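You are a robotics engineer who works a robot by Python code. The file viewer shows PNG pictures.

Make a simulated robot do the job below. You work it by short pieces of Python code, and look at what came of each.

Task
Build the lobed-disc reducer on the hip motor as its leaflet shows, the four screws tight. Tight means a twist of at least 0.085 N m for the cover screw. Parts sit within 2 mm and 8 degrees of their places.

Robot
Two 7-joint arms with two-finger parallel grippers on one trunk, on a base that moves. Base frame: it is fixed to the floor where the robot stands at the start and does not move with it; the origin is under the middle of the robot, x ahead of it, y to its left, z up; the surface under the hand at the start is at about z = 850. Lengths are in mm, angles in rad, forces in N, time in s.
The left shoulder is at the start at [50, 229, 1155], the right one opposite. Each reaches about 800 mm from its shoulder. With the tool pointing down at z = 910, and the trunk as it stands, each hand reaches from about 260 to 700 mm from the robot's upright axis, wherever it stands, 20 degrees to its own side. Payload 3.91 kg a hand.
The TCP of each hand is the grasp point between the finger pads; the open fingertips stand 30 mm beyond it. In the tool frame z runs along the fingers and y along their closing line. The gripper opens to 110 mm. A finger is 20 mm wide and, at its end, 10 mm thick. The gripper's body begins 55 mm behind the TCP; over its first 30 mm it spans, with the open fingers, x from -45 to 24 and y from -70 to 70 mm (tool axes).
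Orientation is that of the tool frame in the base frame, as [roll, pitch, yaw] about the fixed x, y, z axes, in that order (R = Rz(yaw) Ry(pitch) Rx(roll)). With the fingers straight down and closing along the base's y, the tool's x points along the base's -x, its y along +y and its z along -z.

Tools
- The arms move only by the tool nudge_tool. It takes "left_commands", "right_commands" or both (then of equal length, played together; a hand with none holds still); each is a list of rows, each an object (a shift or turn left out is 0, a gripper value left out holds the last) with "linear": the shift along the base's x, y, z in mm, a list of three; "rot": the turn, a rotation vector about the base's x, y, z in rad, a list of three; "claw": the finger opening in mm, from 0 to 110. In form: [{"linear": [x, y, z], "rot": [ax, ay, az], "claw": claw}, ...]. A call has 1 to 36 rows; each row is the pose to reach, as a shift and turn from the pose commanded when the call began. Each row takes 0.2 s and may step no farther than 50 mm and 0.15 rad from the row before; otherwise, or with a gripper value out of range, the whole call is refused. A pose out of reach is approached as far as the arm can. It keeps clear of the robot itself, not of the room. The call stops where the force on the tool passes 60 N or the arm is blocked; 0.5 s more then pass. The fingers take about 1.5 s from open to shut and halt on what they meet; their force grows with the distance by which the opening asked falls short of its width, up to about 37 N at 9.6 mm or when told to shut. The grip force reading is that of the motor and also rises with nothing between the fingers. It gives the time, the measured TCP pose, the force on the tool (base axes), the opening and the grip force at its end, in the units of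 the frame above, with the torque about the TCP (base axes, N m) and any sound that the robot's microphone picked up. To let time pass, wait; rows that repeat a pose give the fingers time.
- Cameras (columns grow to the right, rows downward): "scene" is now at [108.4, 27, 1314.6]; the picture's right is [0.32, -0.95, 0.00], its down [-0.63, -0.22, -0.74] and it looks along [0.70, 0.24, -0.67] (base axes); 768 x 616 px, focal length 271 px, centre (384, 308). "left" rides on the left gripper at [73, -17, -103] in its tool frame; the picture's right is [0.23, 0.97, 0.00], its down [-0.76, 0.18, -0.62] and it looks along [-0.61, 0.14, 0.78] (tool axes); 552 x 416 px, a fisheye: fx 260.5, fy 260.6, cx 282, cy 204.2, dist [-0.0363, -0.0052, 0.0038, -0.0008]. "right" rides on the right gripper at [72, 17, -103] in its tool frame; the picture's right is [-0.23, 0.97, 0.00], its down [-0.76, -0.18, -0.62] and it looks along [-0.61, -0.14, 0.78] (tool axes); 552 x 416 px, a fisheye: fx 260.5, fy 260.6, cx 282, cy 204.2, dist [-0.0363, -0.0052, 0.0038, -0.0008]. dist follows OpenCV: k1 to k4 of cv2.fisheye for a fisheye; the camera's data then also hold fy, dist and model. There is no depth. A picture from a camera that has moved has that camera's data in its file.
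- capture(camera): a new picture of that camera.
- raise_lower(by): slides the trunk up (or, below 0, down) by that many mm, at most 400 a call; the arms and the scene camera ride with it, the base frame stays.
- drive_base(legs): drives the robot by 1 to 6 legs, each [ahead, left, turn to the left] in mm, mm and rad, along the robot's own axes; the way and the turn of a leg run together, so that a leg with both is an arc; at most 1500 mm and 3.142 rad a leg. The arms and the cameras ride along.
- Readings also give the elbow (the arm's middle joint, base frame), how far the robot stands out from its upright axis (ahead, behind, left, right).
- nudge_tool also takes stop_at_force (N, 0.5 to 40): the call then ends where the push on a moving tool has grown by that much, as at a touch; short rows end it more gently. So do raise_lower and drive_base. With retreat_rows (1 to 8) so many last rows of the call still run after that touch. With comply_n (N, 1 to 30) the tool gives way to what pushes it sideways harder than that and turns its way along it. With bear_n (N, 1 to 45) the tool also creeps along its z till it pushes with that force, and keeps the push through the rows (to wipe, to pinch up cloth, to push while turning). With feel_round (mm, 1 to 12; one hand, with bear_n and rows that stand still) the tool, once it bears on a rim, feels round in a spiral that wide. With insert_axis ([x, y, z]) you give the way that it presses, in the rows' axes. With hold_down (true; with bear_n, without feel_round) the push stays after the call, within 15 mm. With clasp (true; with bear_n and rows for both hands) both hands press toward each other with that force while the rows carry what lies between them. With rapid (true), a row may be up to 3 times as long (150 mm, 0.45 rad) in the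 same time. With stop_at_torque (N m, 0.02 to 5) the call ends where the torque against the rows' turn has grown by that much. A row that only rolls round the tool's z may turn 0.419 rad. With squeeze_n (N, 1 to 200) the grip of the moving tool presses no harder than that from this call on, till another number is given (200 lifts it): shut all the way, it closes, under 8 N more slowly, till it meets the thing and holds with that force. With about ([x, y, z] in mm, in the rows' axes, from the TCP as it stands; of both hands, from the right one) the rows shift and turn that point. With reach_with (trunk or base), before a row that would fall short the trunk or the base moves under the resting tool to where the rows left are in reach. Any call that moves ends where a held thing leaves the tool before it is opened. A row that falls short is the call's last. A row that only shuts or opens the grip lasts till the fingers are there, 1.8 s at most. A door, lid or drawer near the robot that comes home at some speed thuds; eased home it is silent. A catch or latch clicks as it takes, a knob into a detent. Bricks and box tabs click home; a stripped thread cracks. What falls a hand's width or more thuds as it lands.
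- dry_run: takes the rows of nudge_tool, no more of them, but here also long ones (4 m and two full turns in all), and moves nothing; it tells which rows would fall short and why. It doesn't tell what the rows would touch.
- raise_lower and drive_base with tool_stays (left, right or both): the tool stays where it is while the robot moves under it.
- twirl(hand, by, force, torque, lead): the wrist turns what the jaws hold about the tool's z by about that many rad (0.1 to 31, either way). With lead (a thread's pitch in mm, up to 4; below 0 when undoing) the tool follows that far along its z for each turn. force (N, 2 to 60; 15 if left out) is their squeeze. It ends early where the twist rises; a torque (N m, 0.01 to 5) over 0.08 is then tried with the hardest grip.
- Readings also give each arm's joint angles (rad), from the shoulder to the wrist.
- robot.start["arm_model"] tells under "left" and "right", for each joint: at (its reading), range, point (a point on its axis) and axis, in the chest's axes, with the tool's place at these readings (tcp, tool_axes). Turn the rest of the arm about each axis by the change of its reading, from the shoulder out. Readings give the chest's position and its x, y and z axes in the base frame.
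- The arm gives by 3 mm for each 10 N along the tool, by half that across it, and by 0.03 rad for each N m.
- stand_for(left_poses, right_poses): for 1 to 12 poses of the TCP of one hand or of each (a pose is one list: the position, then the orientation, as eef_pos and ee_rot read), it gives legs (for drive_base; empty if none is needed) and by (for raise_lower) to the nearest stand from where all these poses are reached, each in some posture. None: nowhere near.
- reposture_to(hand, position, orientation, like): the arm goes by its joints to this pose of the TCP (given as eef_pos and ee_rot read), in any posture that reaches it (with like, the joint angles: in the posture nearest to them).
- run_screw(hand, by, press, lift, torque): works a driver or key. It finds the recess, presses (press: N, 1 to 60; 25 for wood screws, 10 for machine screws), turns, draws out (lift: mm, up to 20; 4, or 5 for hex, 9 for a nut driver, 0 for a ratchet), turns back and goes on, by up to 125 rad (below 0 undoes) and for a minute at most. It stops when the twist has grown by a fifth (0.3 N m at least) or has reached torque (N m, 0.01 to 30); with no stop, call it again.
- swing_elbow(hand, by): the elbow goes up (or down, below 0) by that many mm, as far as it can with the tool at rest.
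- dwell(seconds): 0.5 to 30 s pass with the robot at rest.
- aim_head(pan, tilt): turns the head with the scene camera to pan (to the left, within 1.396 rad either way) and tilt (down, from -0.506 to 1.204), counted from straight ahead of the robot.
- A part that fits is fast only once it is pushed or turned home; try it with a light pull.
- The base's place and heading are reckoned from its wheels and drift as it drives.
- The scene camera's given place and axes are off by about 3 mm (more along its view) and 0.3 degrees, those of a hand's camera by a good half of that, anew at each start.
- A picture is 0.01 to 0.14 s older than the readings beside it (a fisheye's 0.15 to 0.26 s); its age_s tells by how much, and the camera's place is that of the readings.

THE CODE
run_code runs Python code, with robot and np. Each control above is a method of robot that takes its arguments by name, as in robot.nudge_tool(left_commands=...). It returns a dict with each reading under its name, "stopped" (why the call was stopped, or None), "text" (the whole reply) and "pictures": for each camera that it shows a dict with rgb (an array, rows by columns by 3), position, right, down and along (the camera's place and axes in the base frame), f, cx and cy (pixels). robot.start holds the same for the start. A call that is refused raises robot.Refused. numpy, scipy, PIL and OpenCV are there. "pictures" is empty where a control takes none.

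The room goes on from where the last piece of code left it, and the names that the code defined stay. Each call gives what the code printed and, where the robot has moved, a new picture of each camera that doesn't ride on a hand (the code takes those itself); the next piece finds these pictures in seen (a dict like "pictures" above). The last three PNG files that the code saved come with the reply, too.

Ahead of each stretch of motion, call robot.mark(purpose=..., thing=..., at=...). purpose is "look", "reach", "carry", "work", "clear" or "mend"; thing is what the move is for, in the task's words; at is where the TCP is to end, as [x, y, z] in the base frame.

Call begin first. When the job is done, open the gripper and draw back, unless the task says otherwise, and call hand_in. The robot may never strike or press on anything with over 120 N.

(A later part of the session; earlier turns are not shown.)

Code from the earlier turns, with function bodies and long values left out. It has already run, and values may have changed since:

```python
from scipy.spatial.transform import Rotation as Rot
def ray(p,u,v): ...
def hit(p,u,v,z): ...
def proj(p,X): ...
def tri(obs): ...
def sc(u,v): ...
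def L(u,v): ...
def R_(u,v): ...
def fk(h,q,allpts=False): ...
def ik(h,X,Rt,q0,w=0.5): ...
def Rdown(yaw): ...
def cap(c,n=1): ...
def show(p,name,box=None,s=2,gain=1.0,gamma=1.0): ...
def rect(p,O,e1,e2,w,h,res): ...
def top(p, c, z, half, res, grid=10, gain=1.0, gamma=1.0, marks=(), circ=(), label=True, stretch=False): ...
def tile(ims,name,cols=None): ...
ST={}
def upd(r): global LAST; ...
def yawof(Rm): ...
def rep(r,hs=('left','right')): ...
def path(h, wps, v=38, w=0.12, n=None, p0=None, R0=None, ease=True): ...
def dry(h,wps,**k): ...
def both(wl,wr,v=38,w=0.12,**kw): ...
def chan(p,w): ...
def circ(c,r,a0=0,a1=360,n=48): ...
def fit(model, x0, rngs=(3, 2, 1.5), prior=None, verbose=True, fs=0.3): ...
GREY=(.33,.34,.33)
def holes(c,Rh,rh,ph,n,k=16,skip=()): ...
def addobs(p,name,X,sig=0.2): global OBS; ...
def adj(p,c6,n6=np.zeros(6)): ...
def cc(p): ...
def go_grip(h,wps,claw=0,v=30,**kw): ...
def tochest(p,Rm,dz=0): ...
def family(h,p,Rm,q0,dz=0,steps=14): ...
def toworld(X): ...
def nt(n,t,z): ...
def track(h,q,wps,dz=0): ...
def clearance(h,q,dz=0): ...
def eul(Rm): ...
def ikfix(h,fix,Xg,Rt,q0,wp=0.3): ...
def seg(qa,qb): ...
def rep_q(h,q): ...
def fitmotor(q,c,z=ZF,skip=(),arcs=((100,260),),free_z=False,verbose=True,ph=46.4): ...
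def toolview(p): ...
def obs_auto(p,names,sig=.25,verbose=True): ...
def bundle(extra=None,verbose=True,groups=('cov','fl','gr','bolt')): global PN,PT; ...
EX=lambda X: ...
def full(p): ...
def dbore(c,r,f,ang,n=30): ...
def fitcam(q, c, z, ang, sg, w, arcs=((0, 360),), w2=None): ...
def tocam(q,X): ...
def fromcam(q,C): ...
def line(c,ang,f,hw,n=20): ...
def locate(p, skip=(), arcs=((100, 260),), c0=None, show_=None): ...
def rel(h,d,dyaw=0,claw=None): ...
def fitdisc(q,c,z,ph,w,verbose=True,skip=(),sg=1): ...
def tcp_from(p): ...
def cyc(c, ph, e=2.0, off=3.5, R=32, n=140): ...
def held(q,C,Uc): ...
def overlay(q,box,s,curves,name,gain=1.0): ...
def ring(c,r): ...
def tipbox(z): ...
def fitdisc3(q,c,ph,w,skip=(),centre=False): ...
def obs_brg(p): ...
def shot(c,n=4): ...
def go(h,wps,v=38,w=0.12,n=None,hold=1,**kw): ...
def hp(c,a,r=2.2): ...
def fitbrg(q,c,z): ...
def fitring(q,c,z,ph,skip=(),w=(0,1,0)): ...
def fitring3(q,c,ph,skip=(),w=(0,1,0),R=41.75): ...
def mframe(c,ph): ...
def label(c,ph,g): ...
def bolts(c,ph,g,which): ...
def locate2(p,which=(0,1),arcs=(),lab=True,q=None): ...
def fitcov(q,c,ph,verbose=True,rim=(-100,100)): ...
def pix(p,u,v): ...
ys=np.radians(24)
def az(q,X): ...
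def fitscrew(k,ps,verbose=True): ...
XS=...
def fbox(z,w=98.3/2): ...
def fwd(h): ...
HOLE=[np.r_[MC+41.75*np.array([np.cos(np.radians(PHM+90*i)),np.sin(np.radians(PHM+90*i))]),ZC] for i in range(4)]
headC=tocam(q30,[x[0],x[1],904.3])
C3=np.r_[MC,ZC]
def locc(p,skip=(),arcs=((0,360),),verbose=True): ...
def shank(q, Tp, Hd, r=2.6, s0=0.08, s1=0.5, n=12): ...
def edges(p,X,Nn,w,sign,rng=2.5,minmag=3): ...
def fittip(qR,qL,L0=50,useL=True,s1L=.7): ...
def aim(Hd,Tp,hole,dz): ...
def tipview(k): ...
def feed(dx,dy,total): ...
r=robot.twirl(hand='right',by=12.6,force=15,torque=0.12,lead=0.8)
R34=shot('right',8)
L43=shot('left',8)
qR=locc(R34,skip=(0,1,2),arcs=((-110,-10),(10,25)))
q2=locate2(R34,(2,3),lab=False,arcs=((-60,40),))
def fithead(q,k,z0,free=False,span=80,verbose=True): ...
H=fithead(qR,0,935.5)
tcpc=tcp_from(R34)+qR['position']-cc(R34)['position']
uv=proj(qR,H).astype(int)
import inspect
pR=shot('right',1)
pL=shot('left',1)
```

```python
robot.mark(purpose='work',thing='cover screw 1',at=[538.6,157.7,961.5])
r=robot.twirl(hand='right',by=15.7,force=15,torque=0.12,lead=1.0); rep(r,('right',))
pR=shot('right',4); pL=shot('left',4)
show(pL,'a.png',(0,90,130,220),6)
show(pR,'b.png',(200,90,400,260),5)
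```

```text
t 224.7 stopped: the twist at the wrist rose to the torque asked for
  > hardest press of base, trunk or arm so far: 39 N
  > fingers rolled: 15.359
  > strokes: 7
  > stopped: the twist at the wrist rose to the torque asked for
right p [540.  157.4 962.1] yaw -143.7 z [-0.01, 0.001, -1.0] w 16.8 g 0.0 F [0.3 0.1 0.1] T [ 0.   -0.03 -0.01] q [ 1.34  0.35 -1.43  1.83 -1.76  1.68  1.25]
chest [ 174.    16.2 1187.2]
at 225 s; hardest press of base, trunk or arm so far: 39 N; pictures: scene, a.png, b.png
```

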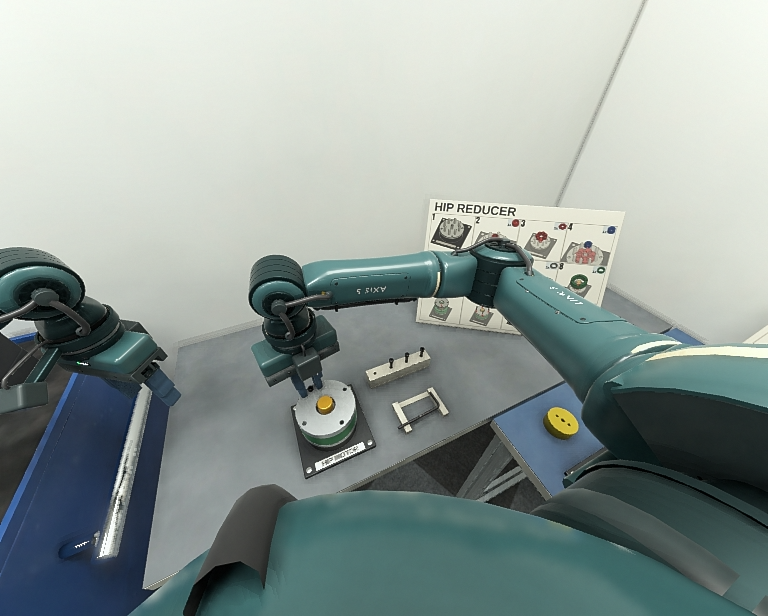

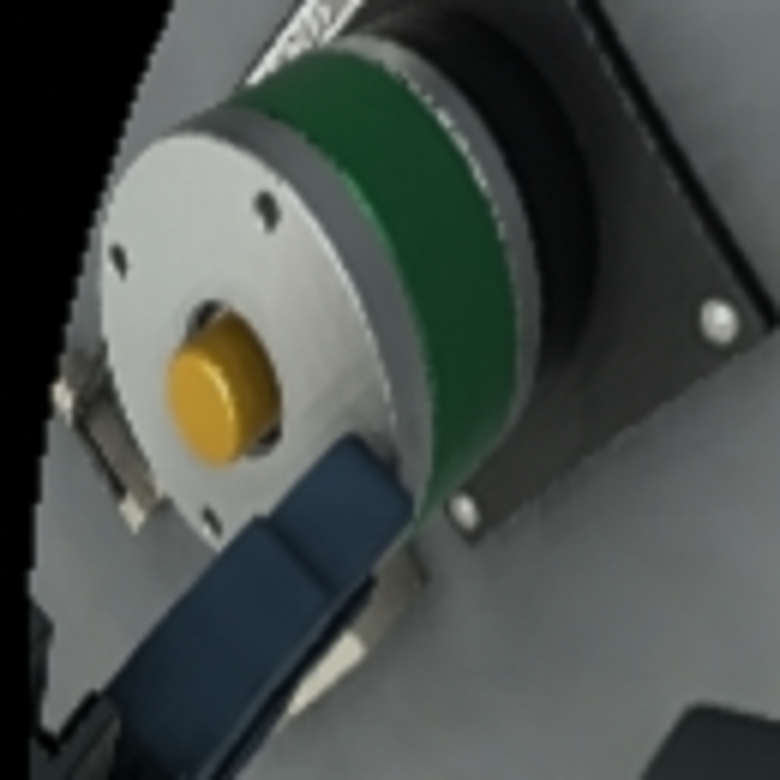

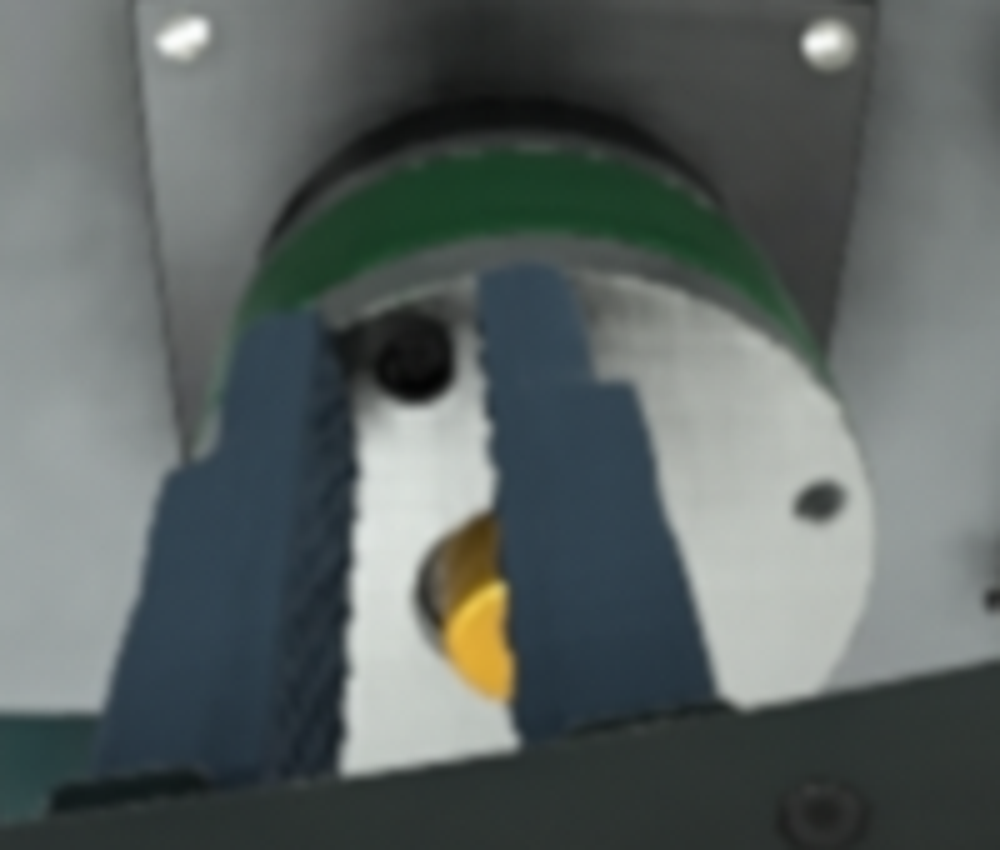

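```python
print(r['text'])
qR=cc(pR)
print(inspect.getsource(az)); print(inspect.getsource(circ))
print('az',az(qR,C3))
show(pR,'b.png',(262,140,302,180),20,gain=2.0,gamma=0.6)
```

```text
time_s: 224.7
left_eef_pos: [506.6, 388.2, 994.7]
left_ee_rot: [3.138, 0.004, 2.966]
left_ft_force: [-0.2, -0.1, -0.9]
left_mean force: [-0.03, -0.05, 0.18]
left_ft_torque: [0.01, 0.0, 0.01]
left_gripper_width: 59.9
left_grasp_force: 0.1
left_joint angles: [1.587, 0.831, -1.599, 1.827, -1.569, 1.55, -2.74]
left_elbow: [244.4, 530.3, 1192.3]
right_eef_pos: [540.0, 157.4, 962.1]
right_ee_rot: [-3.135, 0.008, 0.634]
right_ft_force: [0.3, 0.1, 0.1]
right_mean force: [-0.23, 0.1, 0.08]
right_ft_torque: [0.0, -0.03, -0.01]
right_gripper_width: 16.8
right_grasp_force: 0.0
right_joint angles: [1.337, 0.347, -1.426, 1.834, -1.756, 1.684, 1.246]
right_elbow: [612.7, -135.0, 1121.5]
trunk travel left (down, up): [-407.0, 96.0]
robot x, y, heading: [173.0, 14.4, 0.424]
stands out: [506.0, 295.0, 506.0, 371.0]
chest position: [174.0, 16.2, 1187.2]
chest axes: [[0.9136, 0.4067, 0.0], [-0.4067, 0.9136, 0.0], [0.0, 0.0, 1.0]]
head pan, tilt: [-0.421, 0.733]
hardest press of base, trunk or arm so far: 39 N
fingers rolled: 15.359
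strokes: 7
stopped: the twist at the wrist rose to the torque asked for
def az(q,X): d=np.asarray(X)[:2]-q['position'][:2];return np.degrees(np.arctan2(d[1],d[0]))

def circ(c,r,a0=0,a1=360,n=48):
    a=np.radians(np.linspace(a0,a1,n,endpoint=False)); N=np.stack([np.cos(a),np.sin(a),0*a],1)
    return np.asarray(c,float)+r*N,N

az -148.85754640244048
at 225 s; hardest press of base, trunk or arm so far: 39 N; pictures: b.png
```

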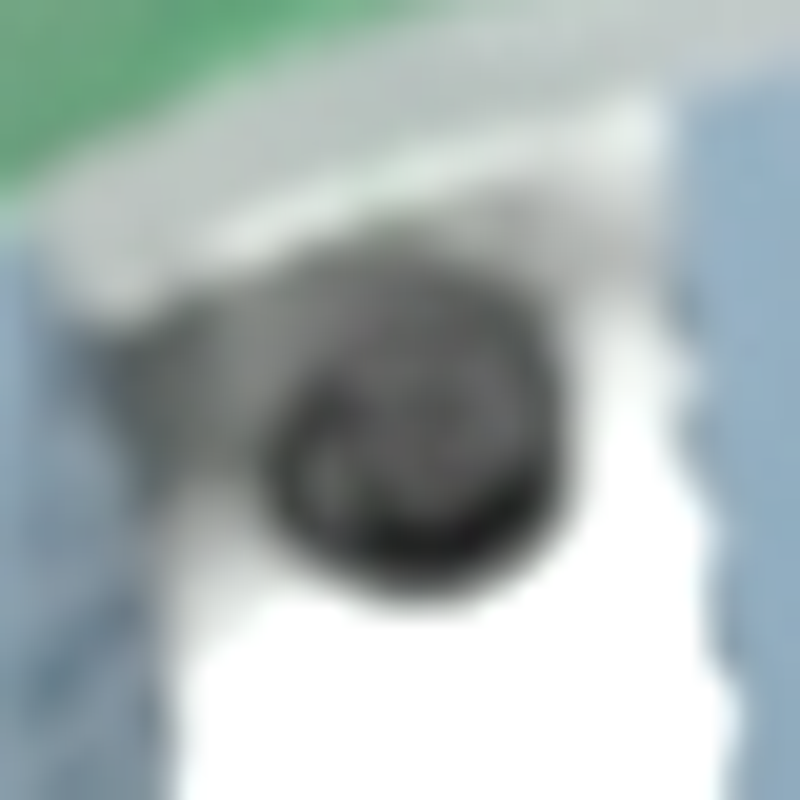

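```python
def hover(k):
    p=ST['right']['p'].copy(); y0=yawof(ST['right']['R'])
    if y0>np.radians(100): y0-=2*np.pi
    R0=ST['right']['R']; 
    f=np.array([np.cos(ys),np.sin(ys),0]); tgt=np.r_[XS[k][:2],952]-1.2*f
    def rv(fr):
        Rt=Rdown(y0+(ys-y0)*fr); v=Rot.from_matrix(Rt@R0.T).as_rotvec()
        if (ys-y0)*fr>np.pi*0.9 and v[2]<0: n=np.linalg.norm(v); v=-v/n*(2*np.pi-n)
        return v
    mid=(p+tgt)/2; mid[2]=992
    near=p*0.12+tgt*0.88; near[2]=975
    return [(p+[0,0,14],rv(0.04),22),(mid,rv(.5),22),(near,rv(.85),22),(tgt,rv(1),22)],tgt
wps,tgt=hover(1)
rows=path('right',wps,38,0.13); print(len(rows)); 
print(np.array([x['linear']+x['rot'] for x in rows])[::2].round(2))
print(robot.dry_run(right_commands=rows)['text'])
```

```text
27
[[   0.      0.      9.31    0.     -0.01    0.06]
 [   0.49   -0.86   16.8     0.     -0.01    0.22]
 [   3.55   -6.27   21.06    0.     -0.01    0.42]
 [   9.72  -17.14   24.74    0.     -0.01    0.64]
 [  18.51  -32.65   27.5     0.     -0.01    0.88]
 [  28.67  -50.57   29.2     0.01   -0.01    1.13]
 [  38.32  -67.58   29.87    0.01   -0.01    1.4 ]
 [  46.52  -82.06   29.07    0.01   -0.01    1.66]
 [  54.74  -96.56   25.8     0.01   -0.01    1.92]
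 [  62.4  -110.06   20.86    0.01   -0.01    2.17]
 [  68.94 -121.59   15.17    0.01   -0.01    2.4 ]
 [  74.07 -130.64    8.37    0.01   -0.      2.61]
 [  77.97 -137.53   -1.31    0.01   -0.      2.79]
 [  80.82 -142.55  -10.1     0.02   -0.      2.93]]
every row is in reach
at 225 s; hardest press of base, trunk or arm so far: 39 N; pictures: scene
```

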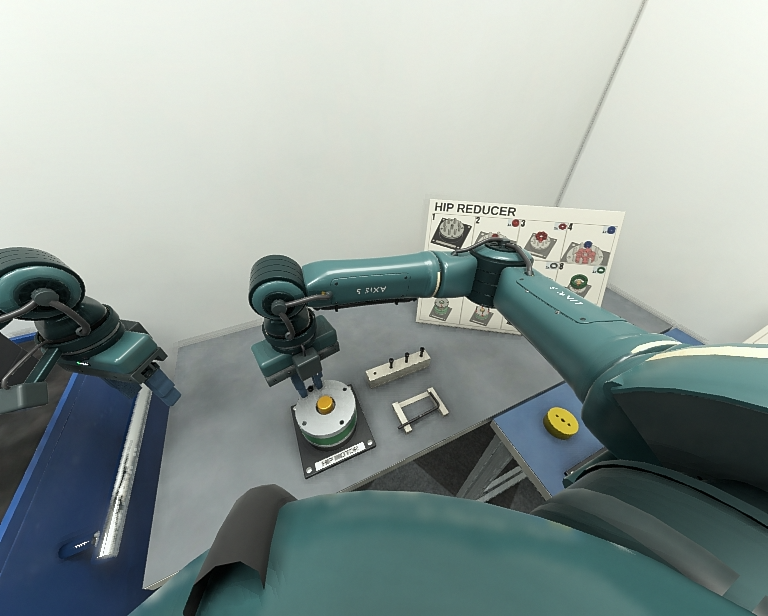

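```python
robot.mark(purpose='reach',thing='cover screw 2',at=[620.8,14.8,932.5])
r=go('right',wps,v=38,w=0.13,hold=2)
pR=shot('right',4); pL=shot('left',4)
qR=cc(pR)
print('tcp_from',tcp_from(pR))
cur=[(ring(np.r_[XS[k][:2],904.2],4.65),(255,0,0)) for k in (1,2,3)]
uv=proj(qR,np.r_[XS[1][:2],900]).astype(int)
overlay(qR,(uv[0]-50,uv[1]-40,uv[0]+50,uv[1]+40),10,cur,'b.png',1.3)
show(pL,'a.png',(30,140,100,210),12,gain=1.3)
```

```text
t 230.5 stopped: None
  > right joints allow a turn about the tool's z of: [5.061, -0.873]
  > hardest press of base, trunk or arm so far: 39 N
right p [620.8  15.2 952. ] yaw 23.9 z [-0.0, 0.003, -1.0] w 21.7 g 0.0 F [-0.5 -0.7 -0.1] T [-0.04  0.01 -0.02] q [ 1.36  0.85 -1.47  2.   -1.72  1.57 -2.  ]
chest [ 174.    16.2 1187.2]
tcp_from [620.51  14.44 952.63]
at 231 s; hardest press of base, trunk or arm so far: 39 N; pictures: scene, b.png, a.png
```

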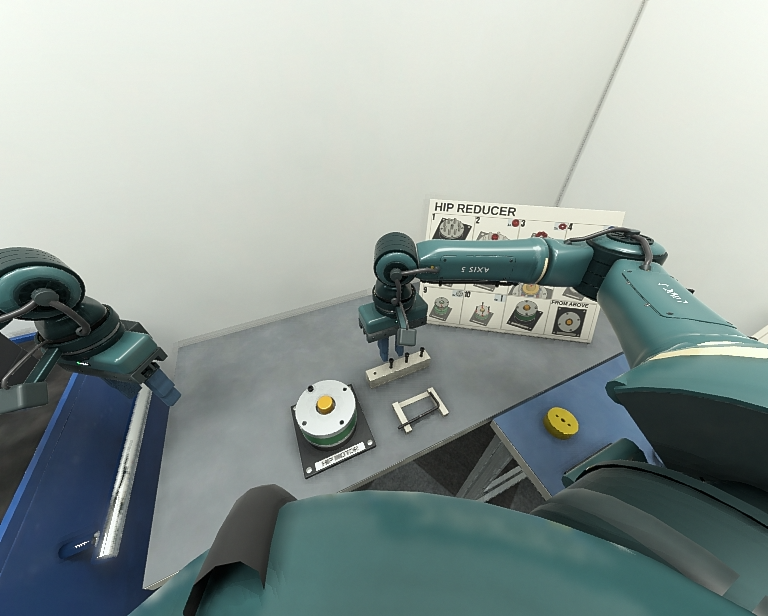

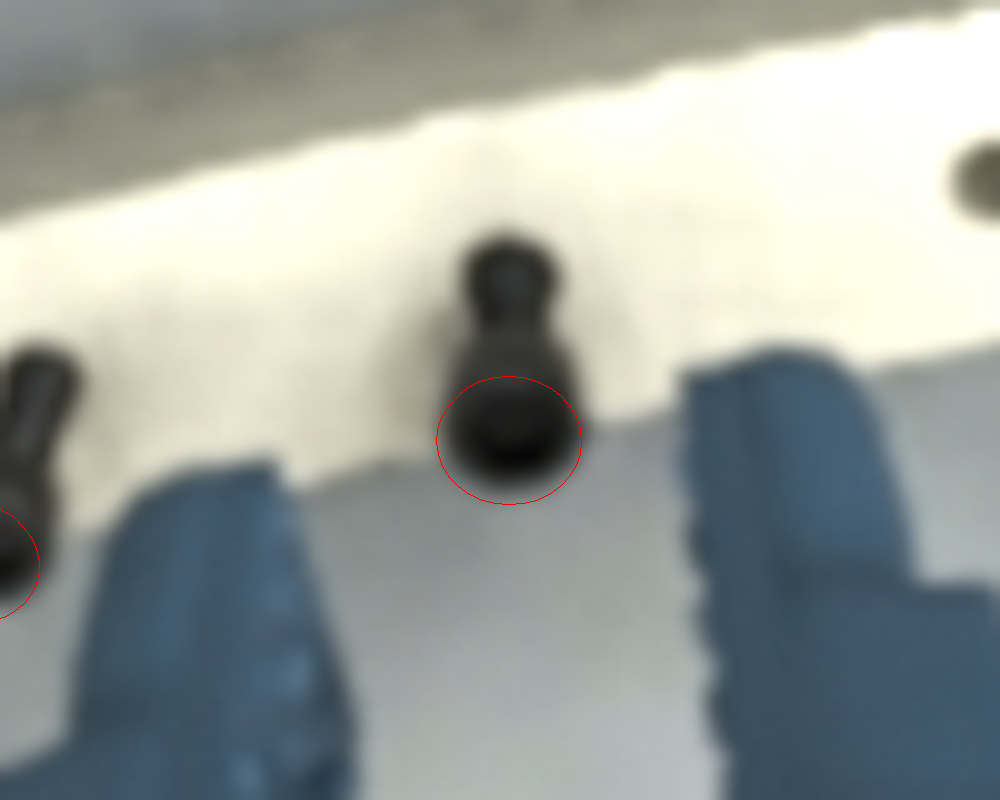

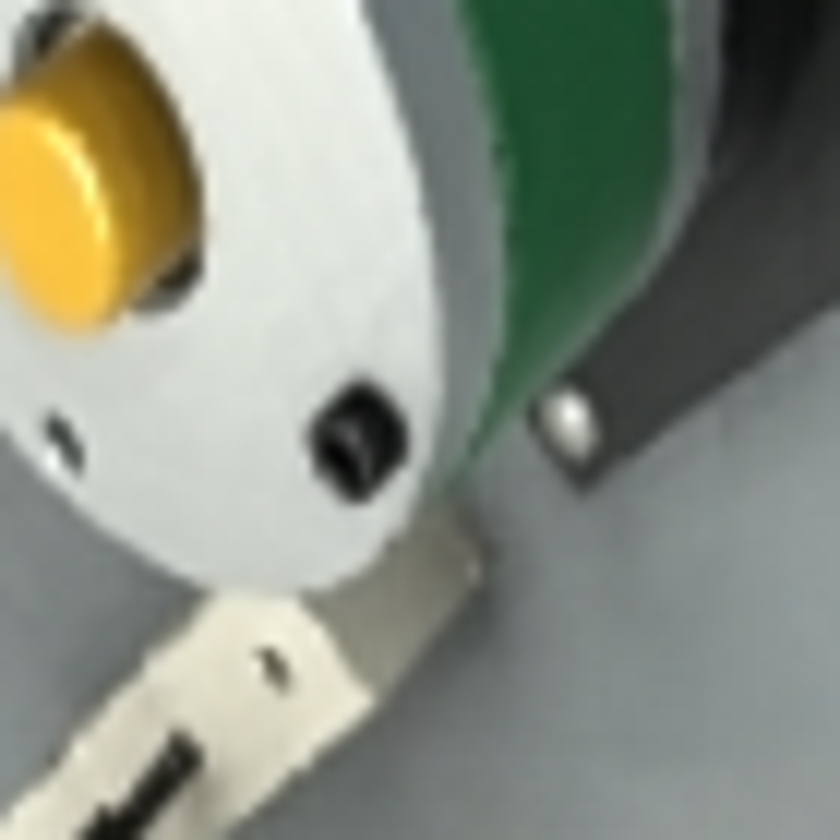

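```python
qL=locc(pL,skip=(0,),arcs=((0,360),))
H1=fithead(qL,0,931); print('head1',H1)
cur=[(ring(np.r_[HOLE[0][:2],H1[2]],4.5),(255,0,0)),(ring(HOLE[0],4.5),(0,255,255))]
overlay(qL,(45,162,75,192),24,cur,'a.png',1.3)
def fitblock(q,k):
    X0=np.r_[XS[k][:2],904.2]; a_=az(q,X0)
    x=fit(lambda x:[(q,*circ([x[0],x[1],904.2],x[2],a_-100,a_+100,24),GREY,1)],[X0[0],X0[1],4.5],rngs=(4,3,2,1.5),prior=lambda y:np.array([(y[2]-4.5)*3]))
    y=fit(lambda x:[(q,*circ([x[0],x[1],880],x[2],a_+80,a_+280,24),GREY,1)],[X0[0],X0[1],3.5],rngs=(4,3,2,1.5),prior=lambda y:np.array([(y[2]-3.5)*1]))
    return x,y
x,y=fitblock(qR,1); print(x,y)
cur=[(ring([x[0],x[1],904.2],x[2]),(255,0,0)),(ring([y[0],y[1],880],y[2]),(0,255,255))]
overlay(qR,(uv[0]-25,uv[1]-25,uv[0]+25,uv[1]+25),16,cur,'b.png',1.3)
```

```text
fit [512.58, 126.7, 925.99, 3.27, 46.63] n 141 med 0.15
fit [931.78, 0.61, 4.5] n 25 med 0.05
head1 [541.17 156.48 931.78]
fit [620.81, 15.36, 4.51] n 25 med 0.09
fit [620.98, 15.3, 3.49] n 25 med 0.05
[620.81  15.36   4.51] [620.98  15.3    3.49]
at 231 s; hardest press of base, trunk or arm so far: 39 N; pictures: a.png, b.png
```

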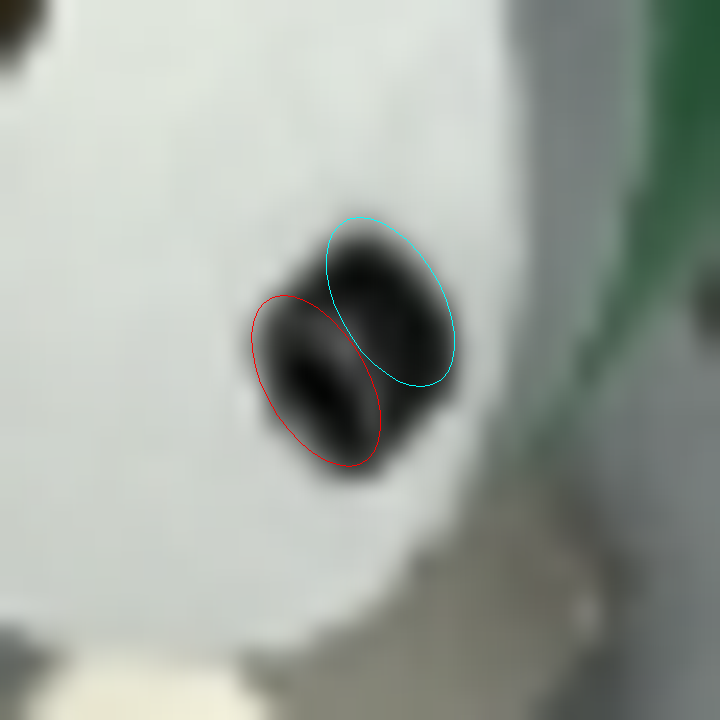

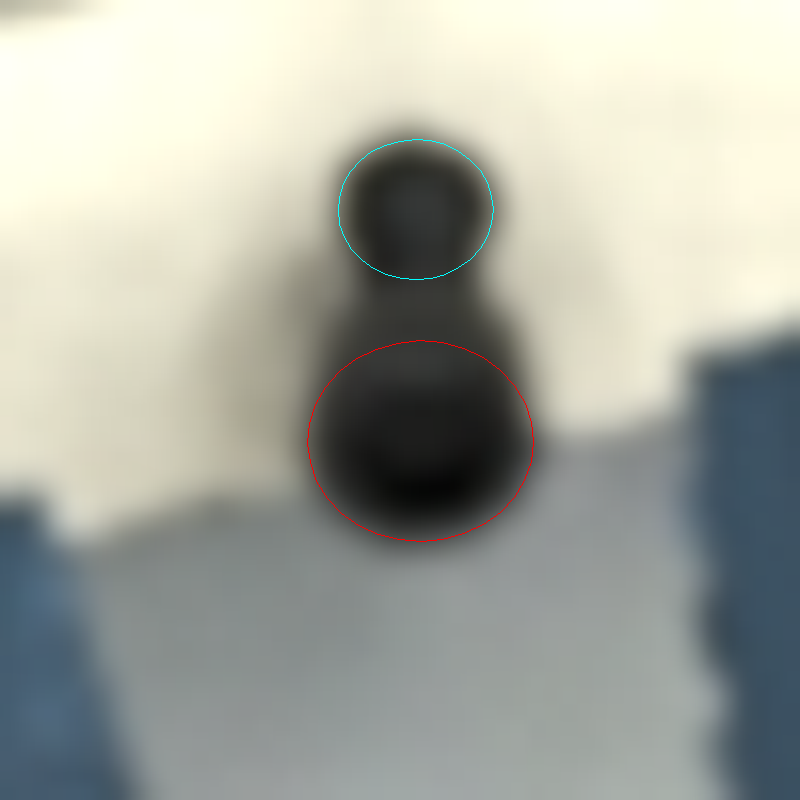

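```python
def gripscrew(Xh,pR):
    t=tcp_from(pR); d=np.r_[Xh[:2]-np.array([1.4,0.7])-t[:2],932.8-t[2]]; print('d',d)
    rows=[dict(linear=[d[0]*a,d[1]*a,d[2]*b],claw=18) for a,b in ((.7,.3),(1,.7),(1,.95),(1,1))]+[dict(linear=d.tolist(),claw=0)]
    r=robot.nudge_tool(right_commands=rows,squeeze_n=25); rep(r,('right',)); return r
r=gripscrew(np.array([620.85,15.35]),pR)
pR=shot('right',4); qR=cc(pR); print('tcp_from',tcp_from(pR))
Hd=fromcam(qR,headC); print(Hd)
uv=proj(qR,Hd).astype(int)
overlay(qR,(uv[0]-30,uv[1]-35,uv[0]+30,uv[1]+25),14,[(ring(Hd,4.5),(255,0,0)),(ring([620.98,15.3,880],3.5),(0,255,255))],'b.png',1.6)
```

```text
d [ -1.06   0.21 -19.83]
t 232.3 stopped: None
  > right joints allow a turn about the tool's z of: [5.061, -0.873]
  > hardest press of base, trunk or arm so far: 39 N
right p [618.5  14.  931.9] yaw 23.9 z [-0.0, 0.003, -1.0] w 9.1 g 23.3 F [-1.   0.6 -0.1] T [0.03 0.02 0.01] q [ 1.32  0.85 -1.49  1.99 -1.76  1.54 -2.  ]
chest [ 174.    16.2 1187.2]
tcp_from [620.51  14.34 931.43]
[621.89  15.58 902.67]
at 232 s; hardest press of base, trunk or arm so far: 39 N; pictures: scene, b.png
```

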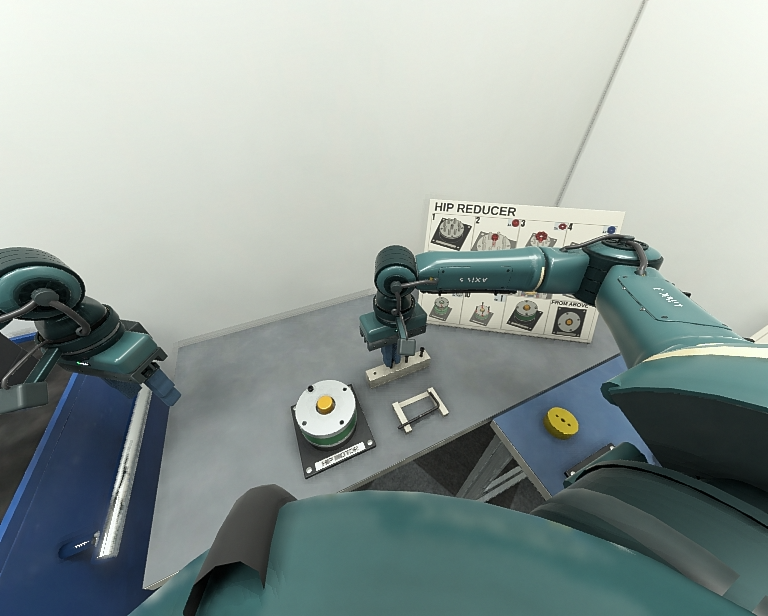

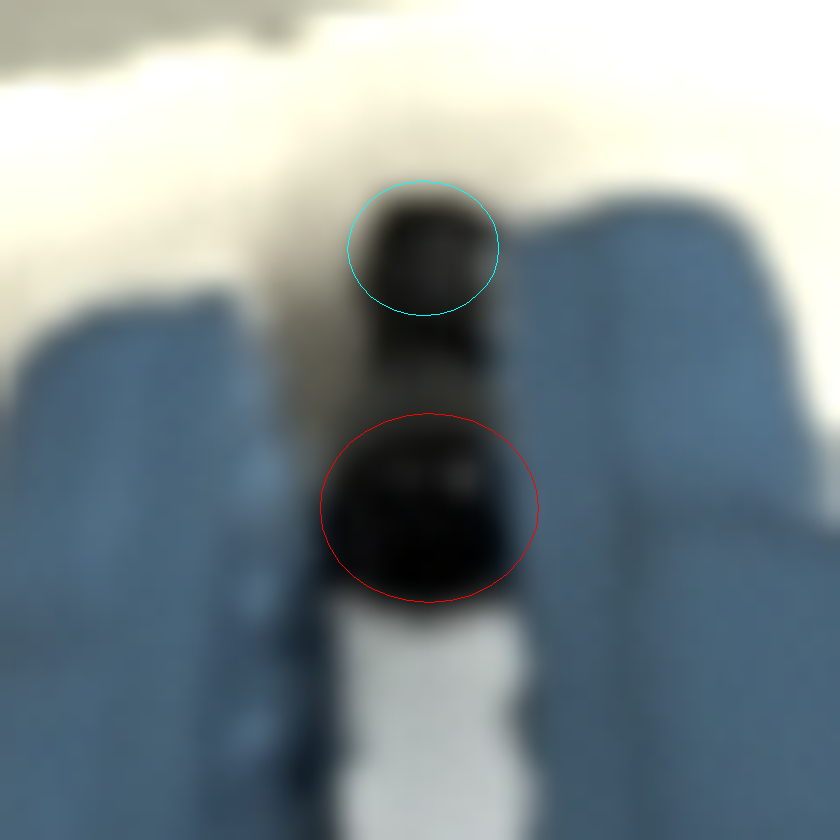

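```python
def sethead(pR):
    global headC
    q=cc(pR); Hd=fromcam(q,headC0); t=tcp_from(pR); a_=az(q,Hd); f=np.array([np.cos(np.radians(a_)),np.sin(np.radians(a_)),0])
    z=Hd[2]+0.3
    x=fit(lambda x:[(q,*circ(np.r_[Hd[:2],z]+x[0]*f,4.5,a_-35,a_+35,12),GREY,1)],[0.],rngs=(3,2,1.5))
    H=np.r_[Hd[:2],z]+x[0]*f; headC=tocam(q,H); print('head rel tcp',H-t); return H
headC0=headC.copy()
H=sethead(pR)
def carry(k):
    p=ST['right']['p'].copy(); f=fwd('right')
    tgt=np.r_[HOLE[k][:2]-1.4*f[:2],1021]
    robot.mark(purpose='carry',thing='cover screw',at=[round(float(tgt[0]),1),round(float(tgt[1]),1),966])
    rows=[dict(linear=[0,0,z]) for z in (4,14,28,45)]
    mid=p*0.75+tgt*0.25; mid[2]=1018
    mid2=p*0.3+tgt*0.7; mid2[2]=1032
    rest=path('right',[(mid,None,None),(mid2,None,None),(tgt,None,None)],v=30,p0=p+[0,0,45],ease=False)
    for x in rest: x['linear'][2]+=45
    last=np.array(rest[-1]['linear']); prev=np.array(rest[-2]['linear'])
    rest.insert(-1,dict(linear=(0.75*last+0.25*prev).tolist()))
    return rows+rest+[dict(rest[-1])]*2
rows=carry(2)
print((np.array([x['linear'] for x in rows])+ST['right']['p']).round(1))
```

```text
fit [0.59] n 12 med 0.08
head rel tcp [  1.96   1.37 -28.46]
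[[ 618.5   14.   935.9]
 [ 618.5   14.   945.9]
 [ 618.5   14.   959.9]
 [ 618.5   14.   976.9]
 [ 606.5   21.1  997.1]
 [ 592.7   29.3 1012.7]
 [ 577.    38.6 1021. ]
 [ 558.5   49.6 1026.9]
 [ 538.6   61.4 1030.9]
 [ 519.3   72.9 1031.9]
 [ 500.5   84.1 1028.4]
 [ 486.4   92.4 1022.8]
 [ 481.8   95.2 1021. ]
 [ 481.8   95.2 1021. ]
 [ 481.8   95.2 1021. ]]
at 232 s; hardest press of base, trunk or arm so far: 39 N; pictures: none, as the robot has not moved
```

```python
r=robot.nudge_tool(right_commands=rows); rep(r,('right',))
pR=shot('right',4); pL=shot('left',4)
show(pR,'b.png',(180,60,420,260),4)
show(pL,'a.png',(0,90,130,220),6)
```

```text
t 235.4 stopped: None
  > right joints allow a turn about the tool's z of: [4.363, -1.571]
  > hardest press of base, trunk or arm so far: 39 N
right p [ 484.2   95.1 1023.1] yaw 23.9 z [-0.0, 0.003, -1.0] w 9.1 g 23.1 F [ 0.5 -0.5 -0.4] T [ 0.02  0.04 -0.04] q [ 1.52  0.47 -1.43  2.18 -1.54  1.69 -1.44]
chest [ 173.7   17.2 1185.6]
at 235 s; hardest press of base, trunk or arm so far: 39 N; pictures: scene, b.png, a.png
```

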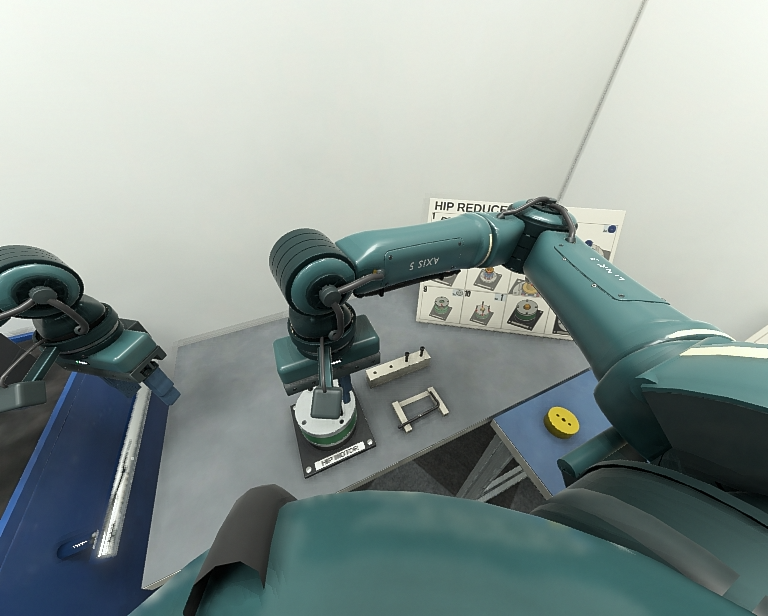

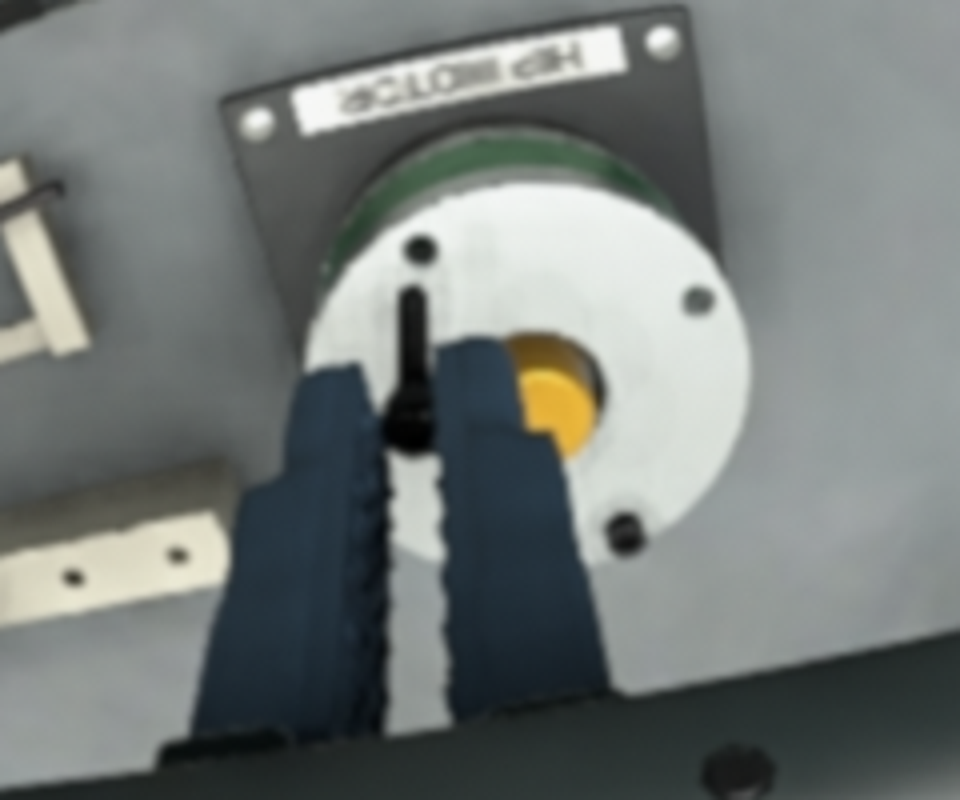

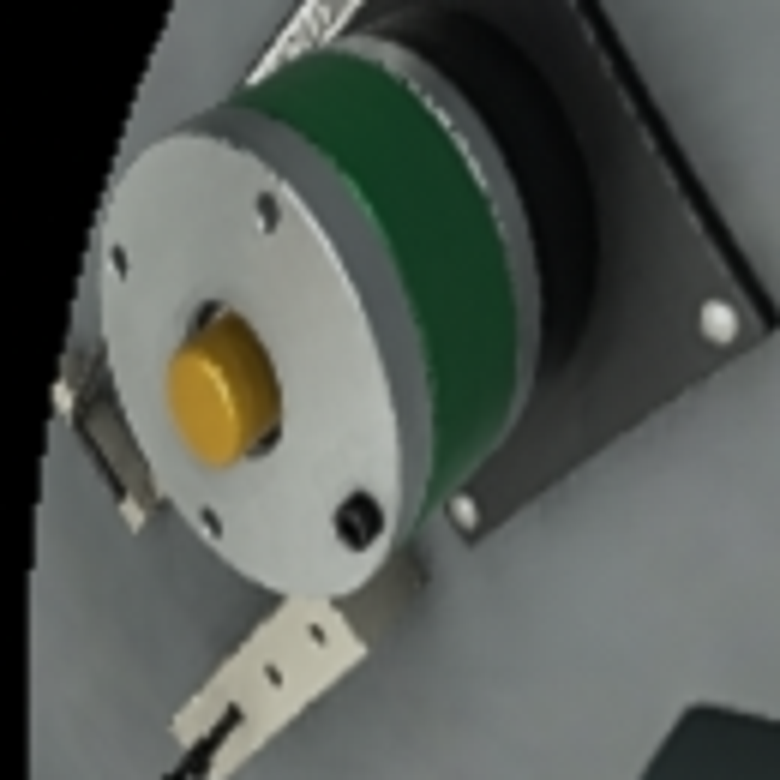

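```python
qR=locc(pR,skip=(0,3),arcs=((60,260),))
qL=locc(pL,skip=(0,),arcs=((0,360),))
Hd,Tp=fittip(qR,qL,51.3,useL=False)
d,rv=aim(Hd,Tp,HOLE[2],928.8-Tp[2]); print(d,np.degrees(rv))
tipview(2)
```

```text
fit [511.75, 127.5, 925.1, 3.24, 46.43] n 90 med 0.11
fit [512.63, 126.93, 926.22, 3.3, 46.54] n 141 med 0.17
head [485.5   94.36 994.3 ] tip [486.22  94.45 943.  ] r 2.52 length 51.3 dl [0. 0.]
[ -2.23   1.42 -14.2 ] [-0.09  0.68  0.  ]
at 235 s; hardest press of base, trunk or arm so far: 39 N; pictures: t.png, a.png
```

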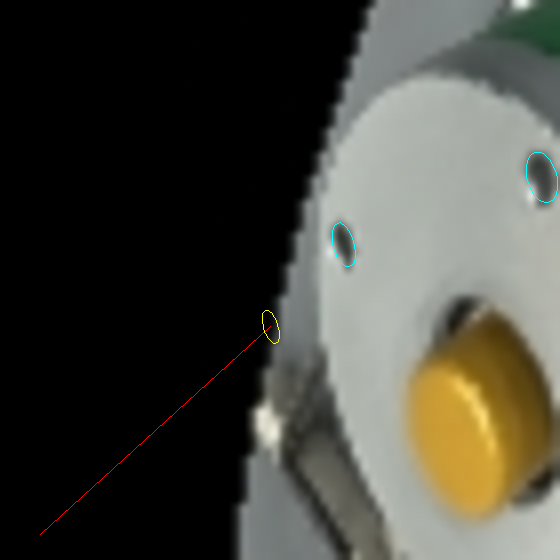

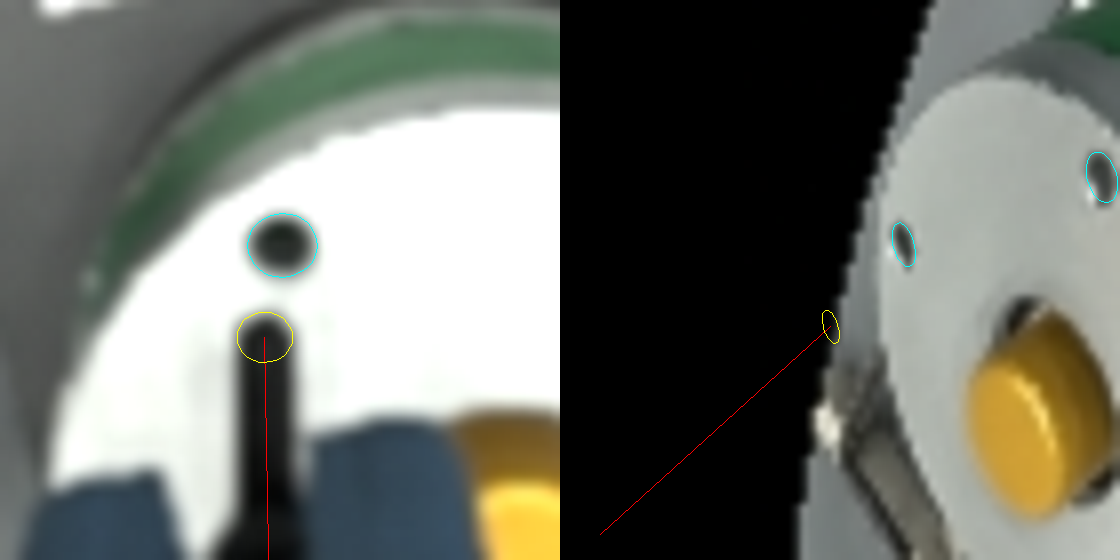

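```python
rv=rv*0.5; tipv=Tp-Hd+[0,0,-28.5]; d=np.r_[HOLE[2][:2]-Tp[:2],929.5-Tp[2]]-np.cross(rv,tipv); print(d)
r=go('right',[(ST['right']['p']+d,rv,None)],v=8,hold=2)
pR=shot('right',4); pL=shot('left',4)
qR=locc(pR,skip=(0,2,3),arcs=((60,260),))
qL=locc(pL,skip=(0,),arcs=((0,200),(260,360)))
Hd,Tp=fittip(qR,qL,51.3,useL=False)
print('err',HOLE[2]-Tp)
cur=[(np.array([Hd,Tp]),(255,0,0)),(ring(Tp,2.6),(255,255,0))]+[(ring(h,3.5),(0,255,255)) for h in HOLE]
ims=[]
for q_,n in ((qR,20),(qL,14)):
    uv=proj(q_,HOLE[2]+[0,0,4]).astype(int);ims.append(overlay(q_,(uv[0]-n,uv[1]-n,uv[0]+n,uv[1]+n),280//n,cur,'/tmp/t.png',1.0))
tile(ims,'a.png')
```

```text
[ -2.7    1.36 -13.5 ]
t 236.5 stopped: None
  > right joints allow a turn about the tool's z of: [4.363, -1.571]
  > hardest press of base, trunk or arm so far: 39 N
right p [ 480.6   97.1 1008. ] yaw 23.9 z [-0.0, 0.003, -1.0] w 9.1 g 22.8 F [-0.6  0.3  0.6] T [ 0.03 -0.01  0.  ] q [ 1.49  0.46 -1.45  2.18 -1.58  1.68 -1.43]
chest [ 173.7   17.2 1185.6]
fit [512.37, 127.45, 923.51, 3.6, 46.31] n 66 med 0.18
fit [512.41, 127.14, 926.42, 3.31, 46.63] n 131 med 0.15
head [482.06  96.57 980.75] tip [480.55  96.03 929.45] r 2.51 length 51.3 dl [0. 0.]
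err [ 2.49 -0.28 -3.85]
at 237 s; hardest press of base, trunk or arm so far: 39 N; pictures: scene, t.png, a.png
```

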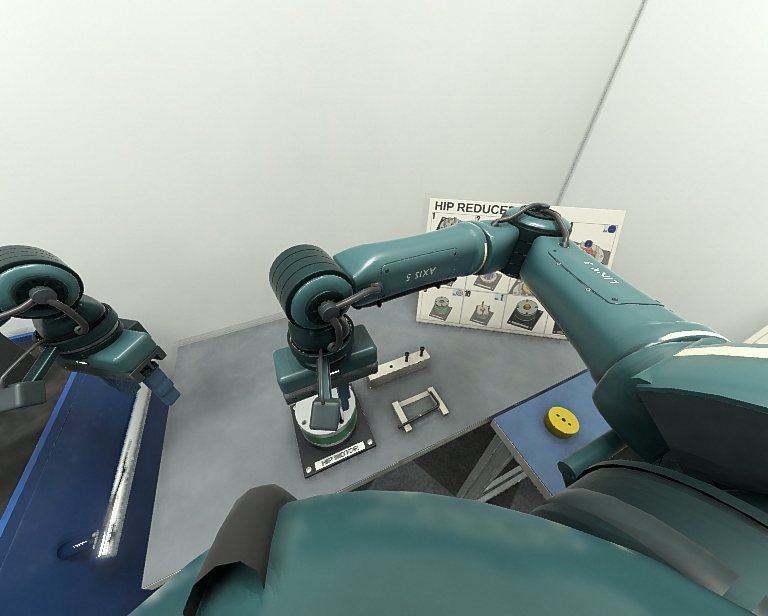

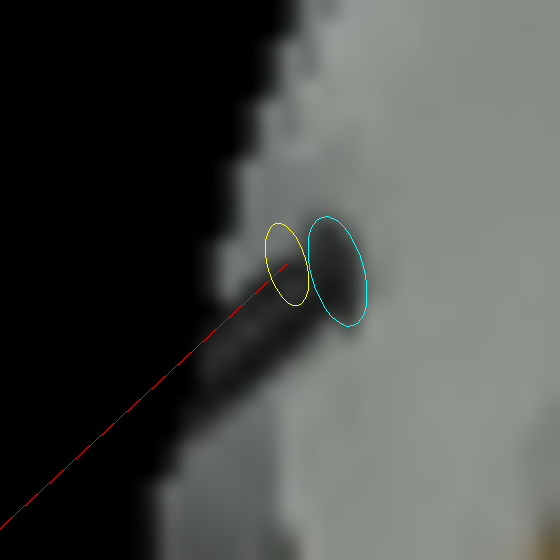

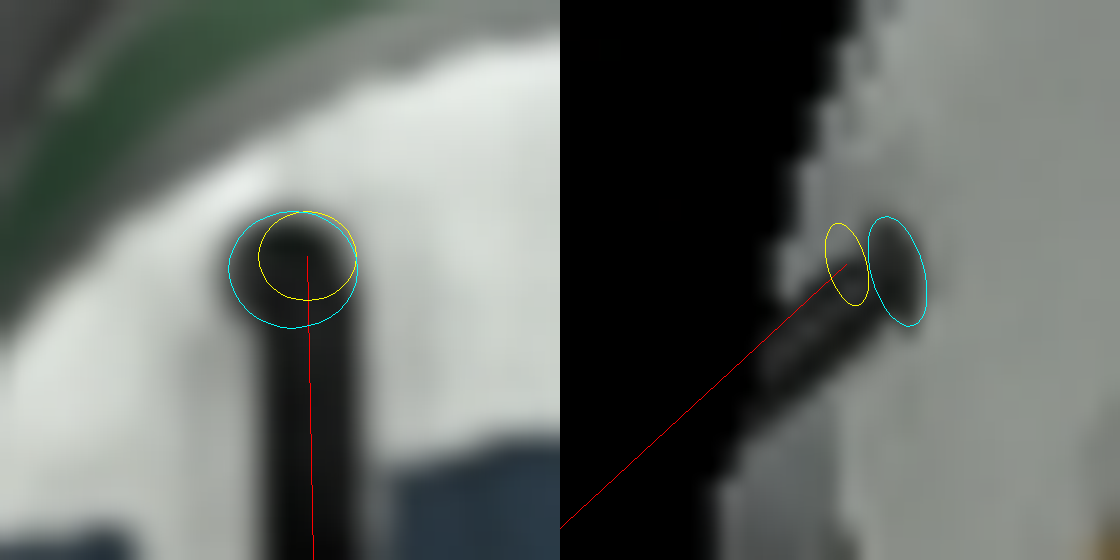

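```python
def fitshank(qR,qL,k,sR=(.16,.5),sL=(.05,.2),lean=(0.4,0.05)):
    Hd=fromcam(qR,headC)
    def m(x):
        Tp=np.r_[x[:2],Hd[2]-51.3];o=[]
        X,N,Tg=shank(qR,Tp,Hd,x[2],*sR);o.append((qR,X,(N,Tg),GREY,1))
        X,N,Tg=shank(qL,Tp,Hd,x[2],*sL);o.append((qL,X,(N,Tg),GREY,1))
        return o
    x=fit(m,[Hd[0]+lean[0],Hd[1]+lean[1],2.6],rngs=(2.5,2,1.5,1.5),prior=lambda y:np.r_[(y[2]-2.6)*3,(y[:2]-Hd[:2]-lean)*.2])
    Tp=np.r_[x[:2],Hd[2]-51.3]; print('head',Hd,'tip',Tp,'err',HOLE[k]-Tp)
    cur=[(np.array([Hd,Tp]),(255,0,0)),(ring(Tp,2.6),(255,255,0))]+[(ring(h,3.5),(0,255,255)) for h in HOLE]
    ims=[]
    for q_,n in ((qR,20),(qL,14)):
        uv=proj(q_,HOLE[k]+[0,0,6]).astype(int);ims.append(overlay(q_,(uv[0]-n,uv[1]-n,uv[0]+n,uv[1]+n),280//n,cur,'/tmp/t.png',1.2))
    tile(ims,'a.png')
    return Hd,Tp
Hd,Tp=fitshank(qR,qL,2,sL=(.02,.13))
```

```text
fit [482.92, 96.57, 2.56] n 49 med 0.1
head [482.06  96.57 980.75] tip [482.92  96.57 929.45] err [ 0.12 -0.82 -3.85]
at 237 s; hardest press of base, trunk or arm so far: 39 N; pictures: t.png, a.png
```

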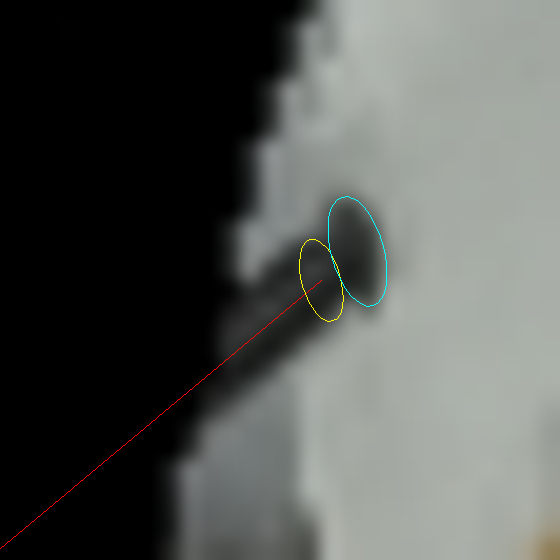

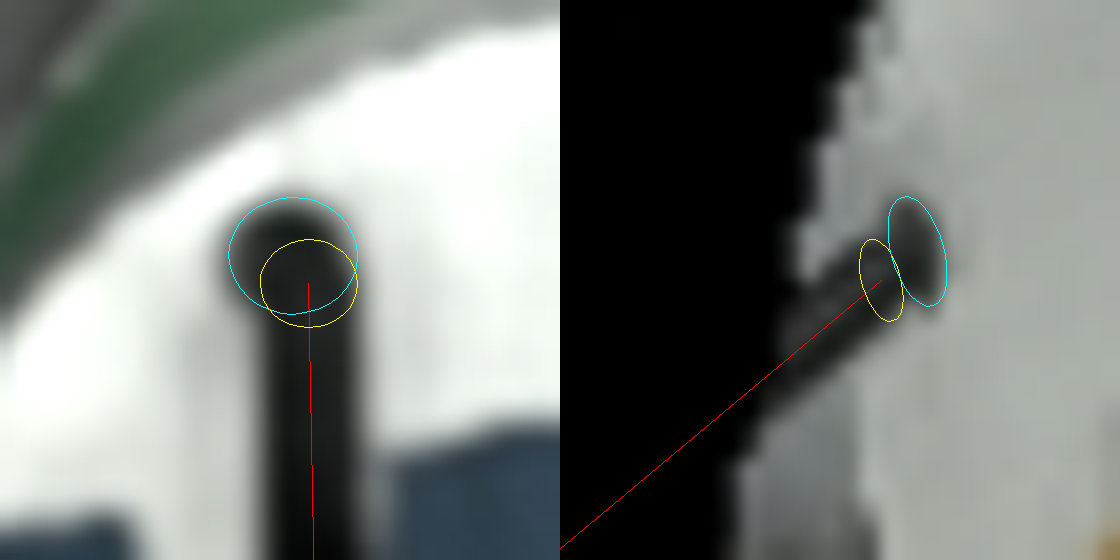

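```python
r=feed(0.4,-0.9,42.5)
pR=shot('right',4); pL=shot('left',4)
show(pR,'b.png',(200,90,400,260),5)
print(tcp_from(pR))
```

```text
t 241.2 stopped: stopped in row 21 (right hand): the force on the tool changed by as much as was asked; the commanded pose now lies on the row's line, as far along as the tool got
  > right joints allow a turn about the tool's z of: [4.538, -1.571]
  > hardest press of base, trunk or arm so far: 39 N
  > stopped in row 21 (right hand): the force on the tool changed by as much as was asked; the commanded pose now lies on the row's line, as far along as the tool got
right p [480.9  96.3 964.1] yaw 23.9 z [-0.001, 0.005, -1.0] w 9.0 g 23.1 F [ 0.9 -0.4  0.7] T [ 0.02 -0.04  0.03] q [ 1.42  0.47 -1.53  2.18 -1.7   1.62 -1.44]
chest [ 173.7   17.2 1185.6]
[480.43  95.03 965.3 ]
at 241 s; hardest press of base, trunk or arm so far: 39 N; pictures: scene, b.png
```

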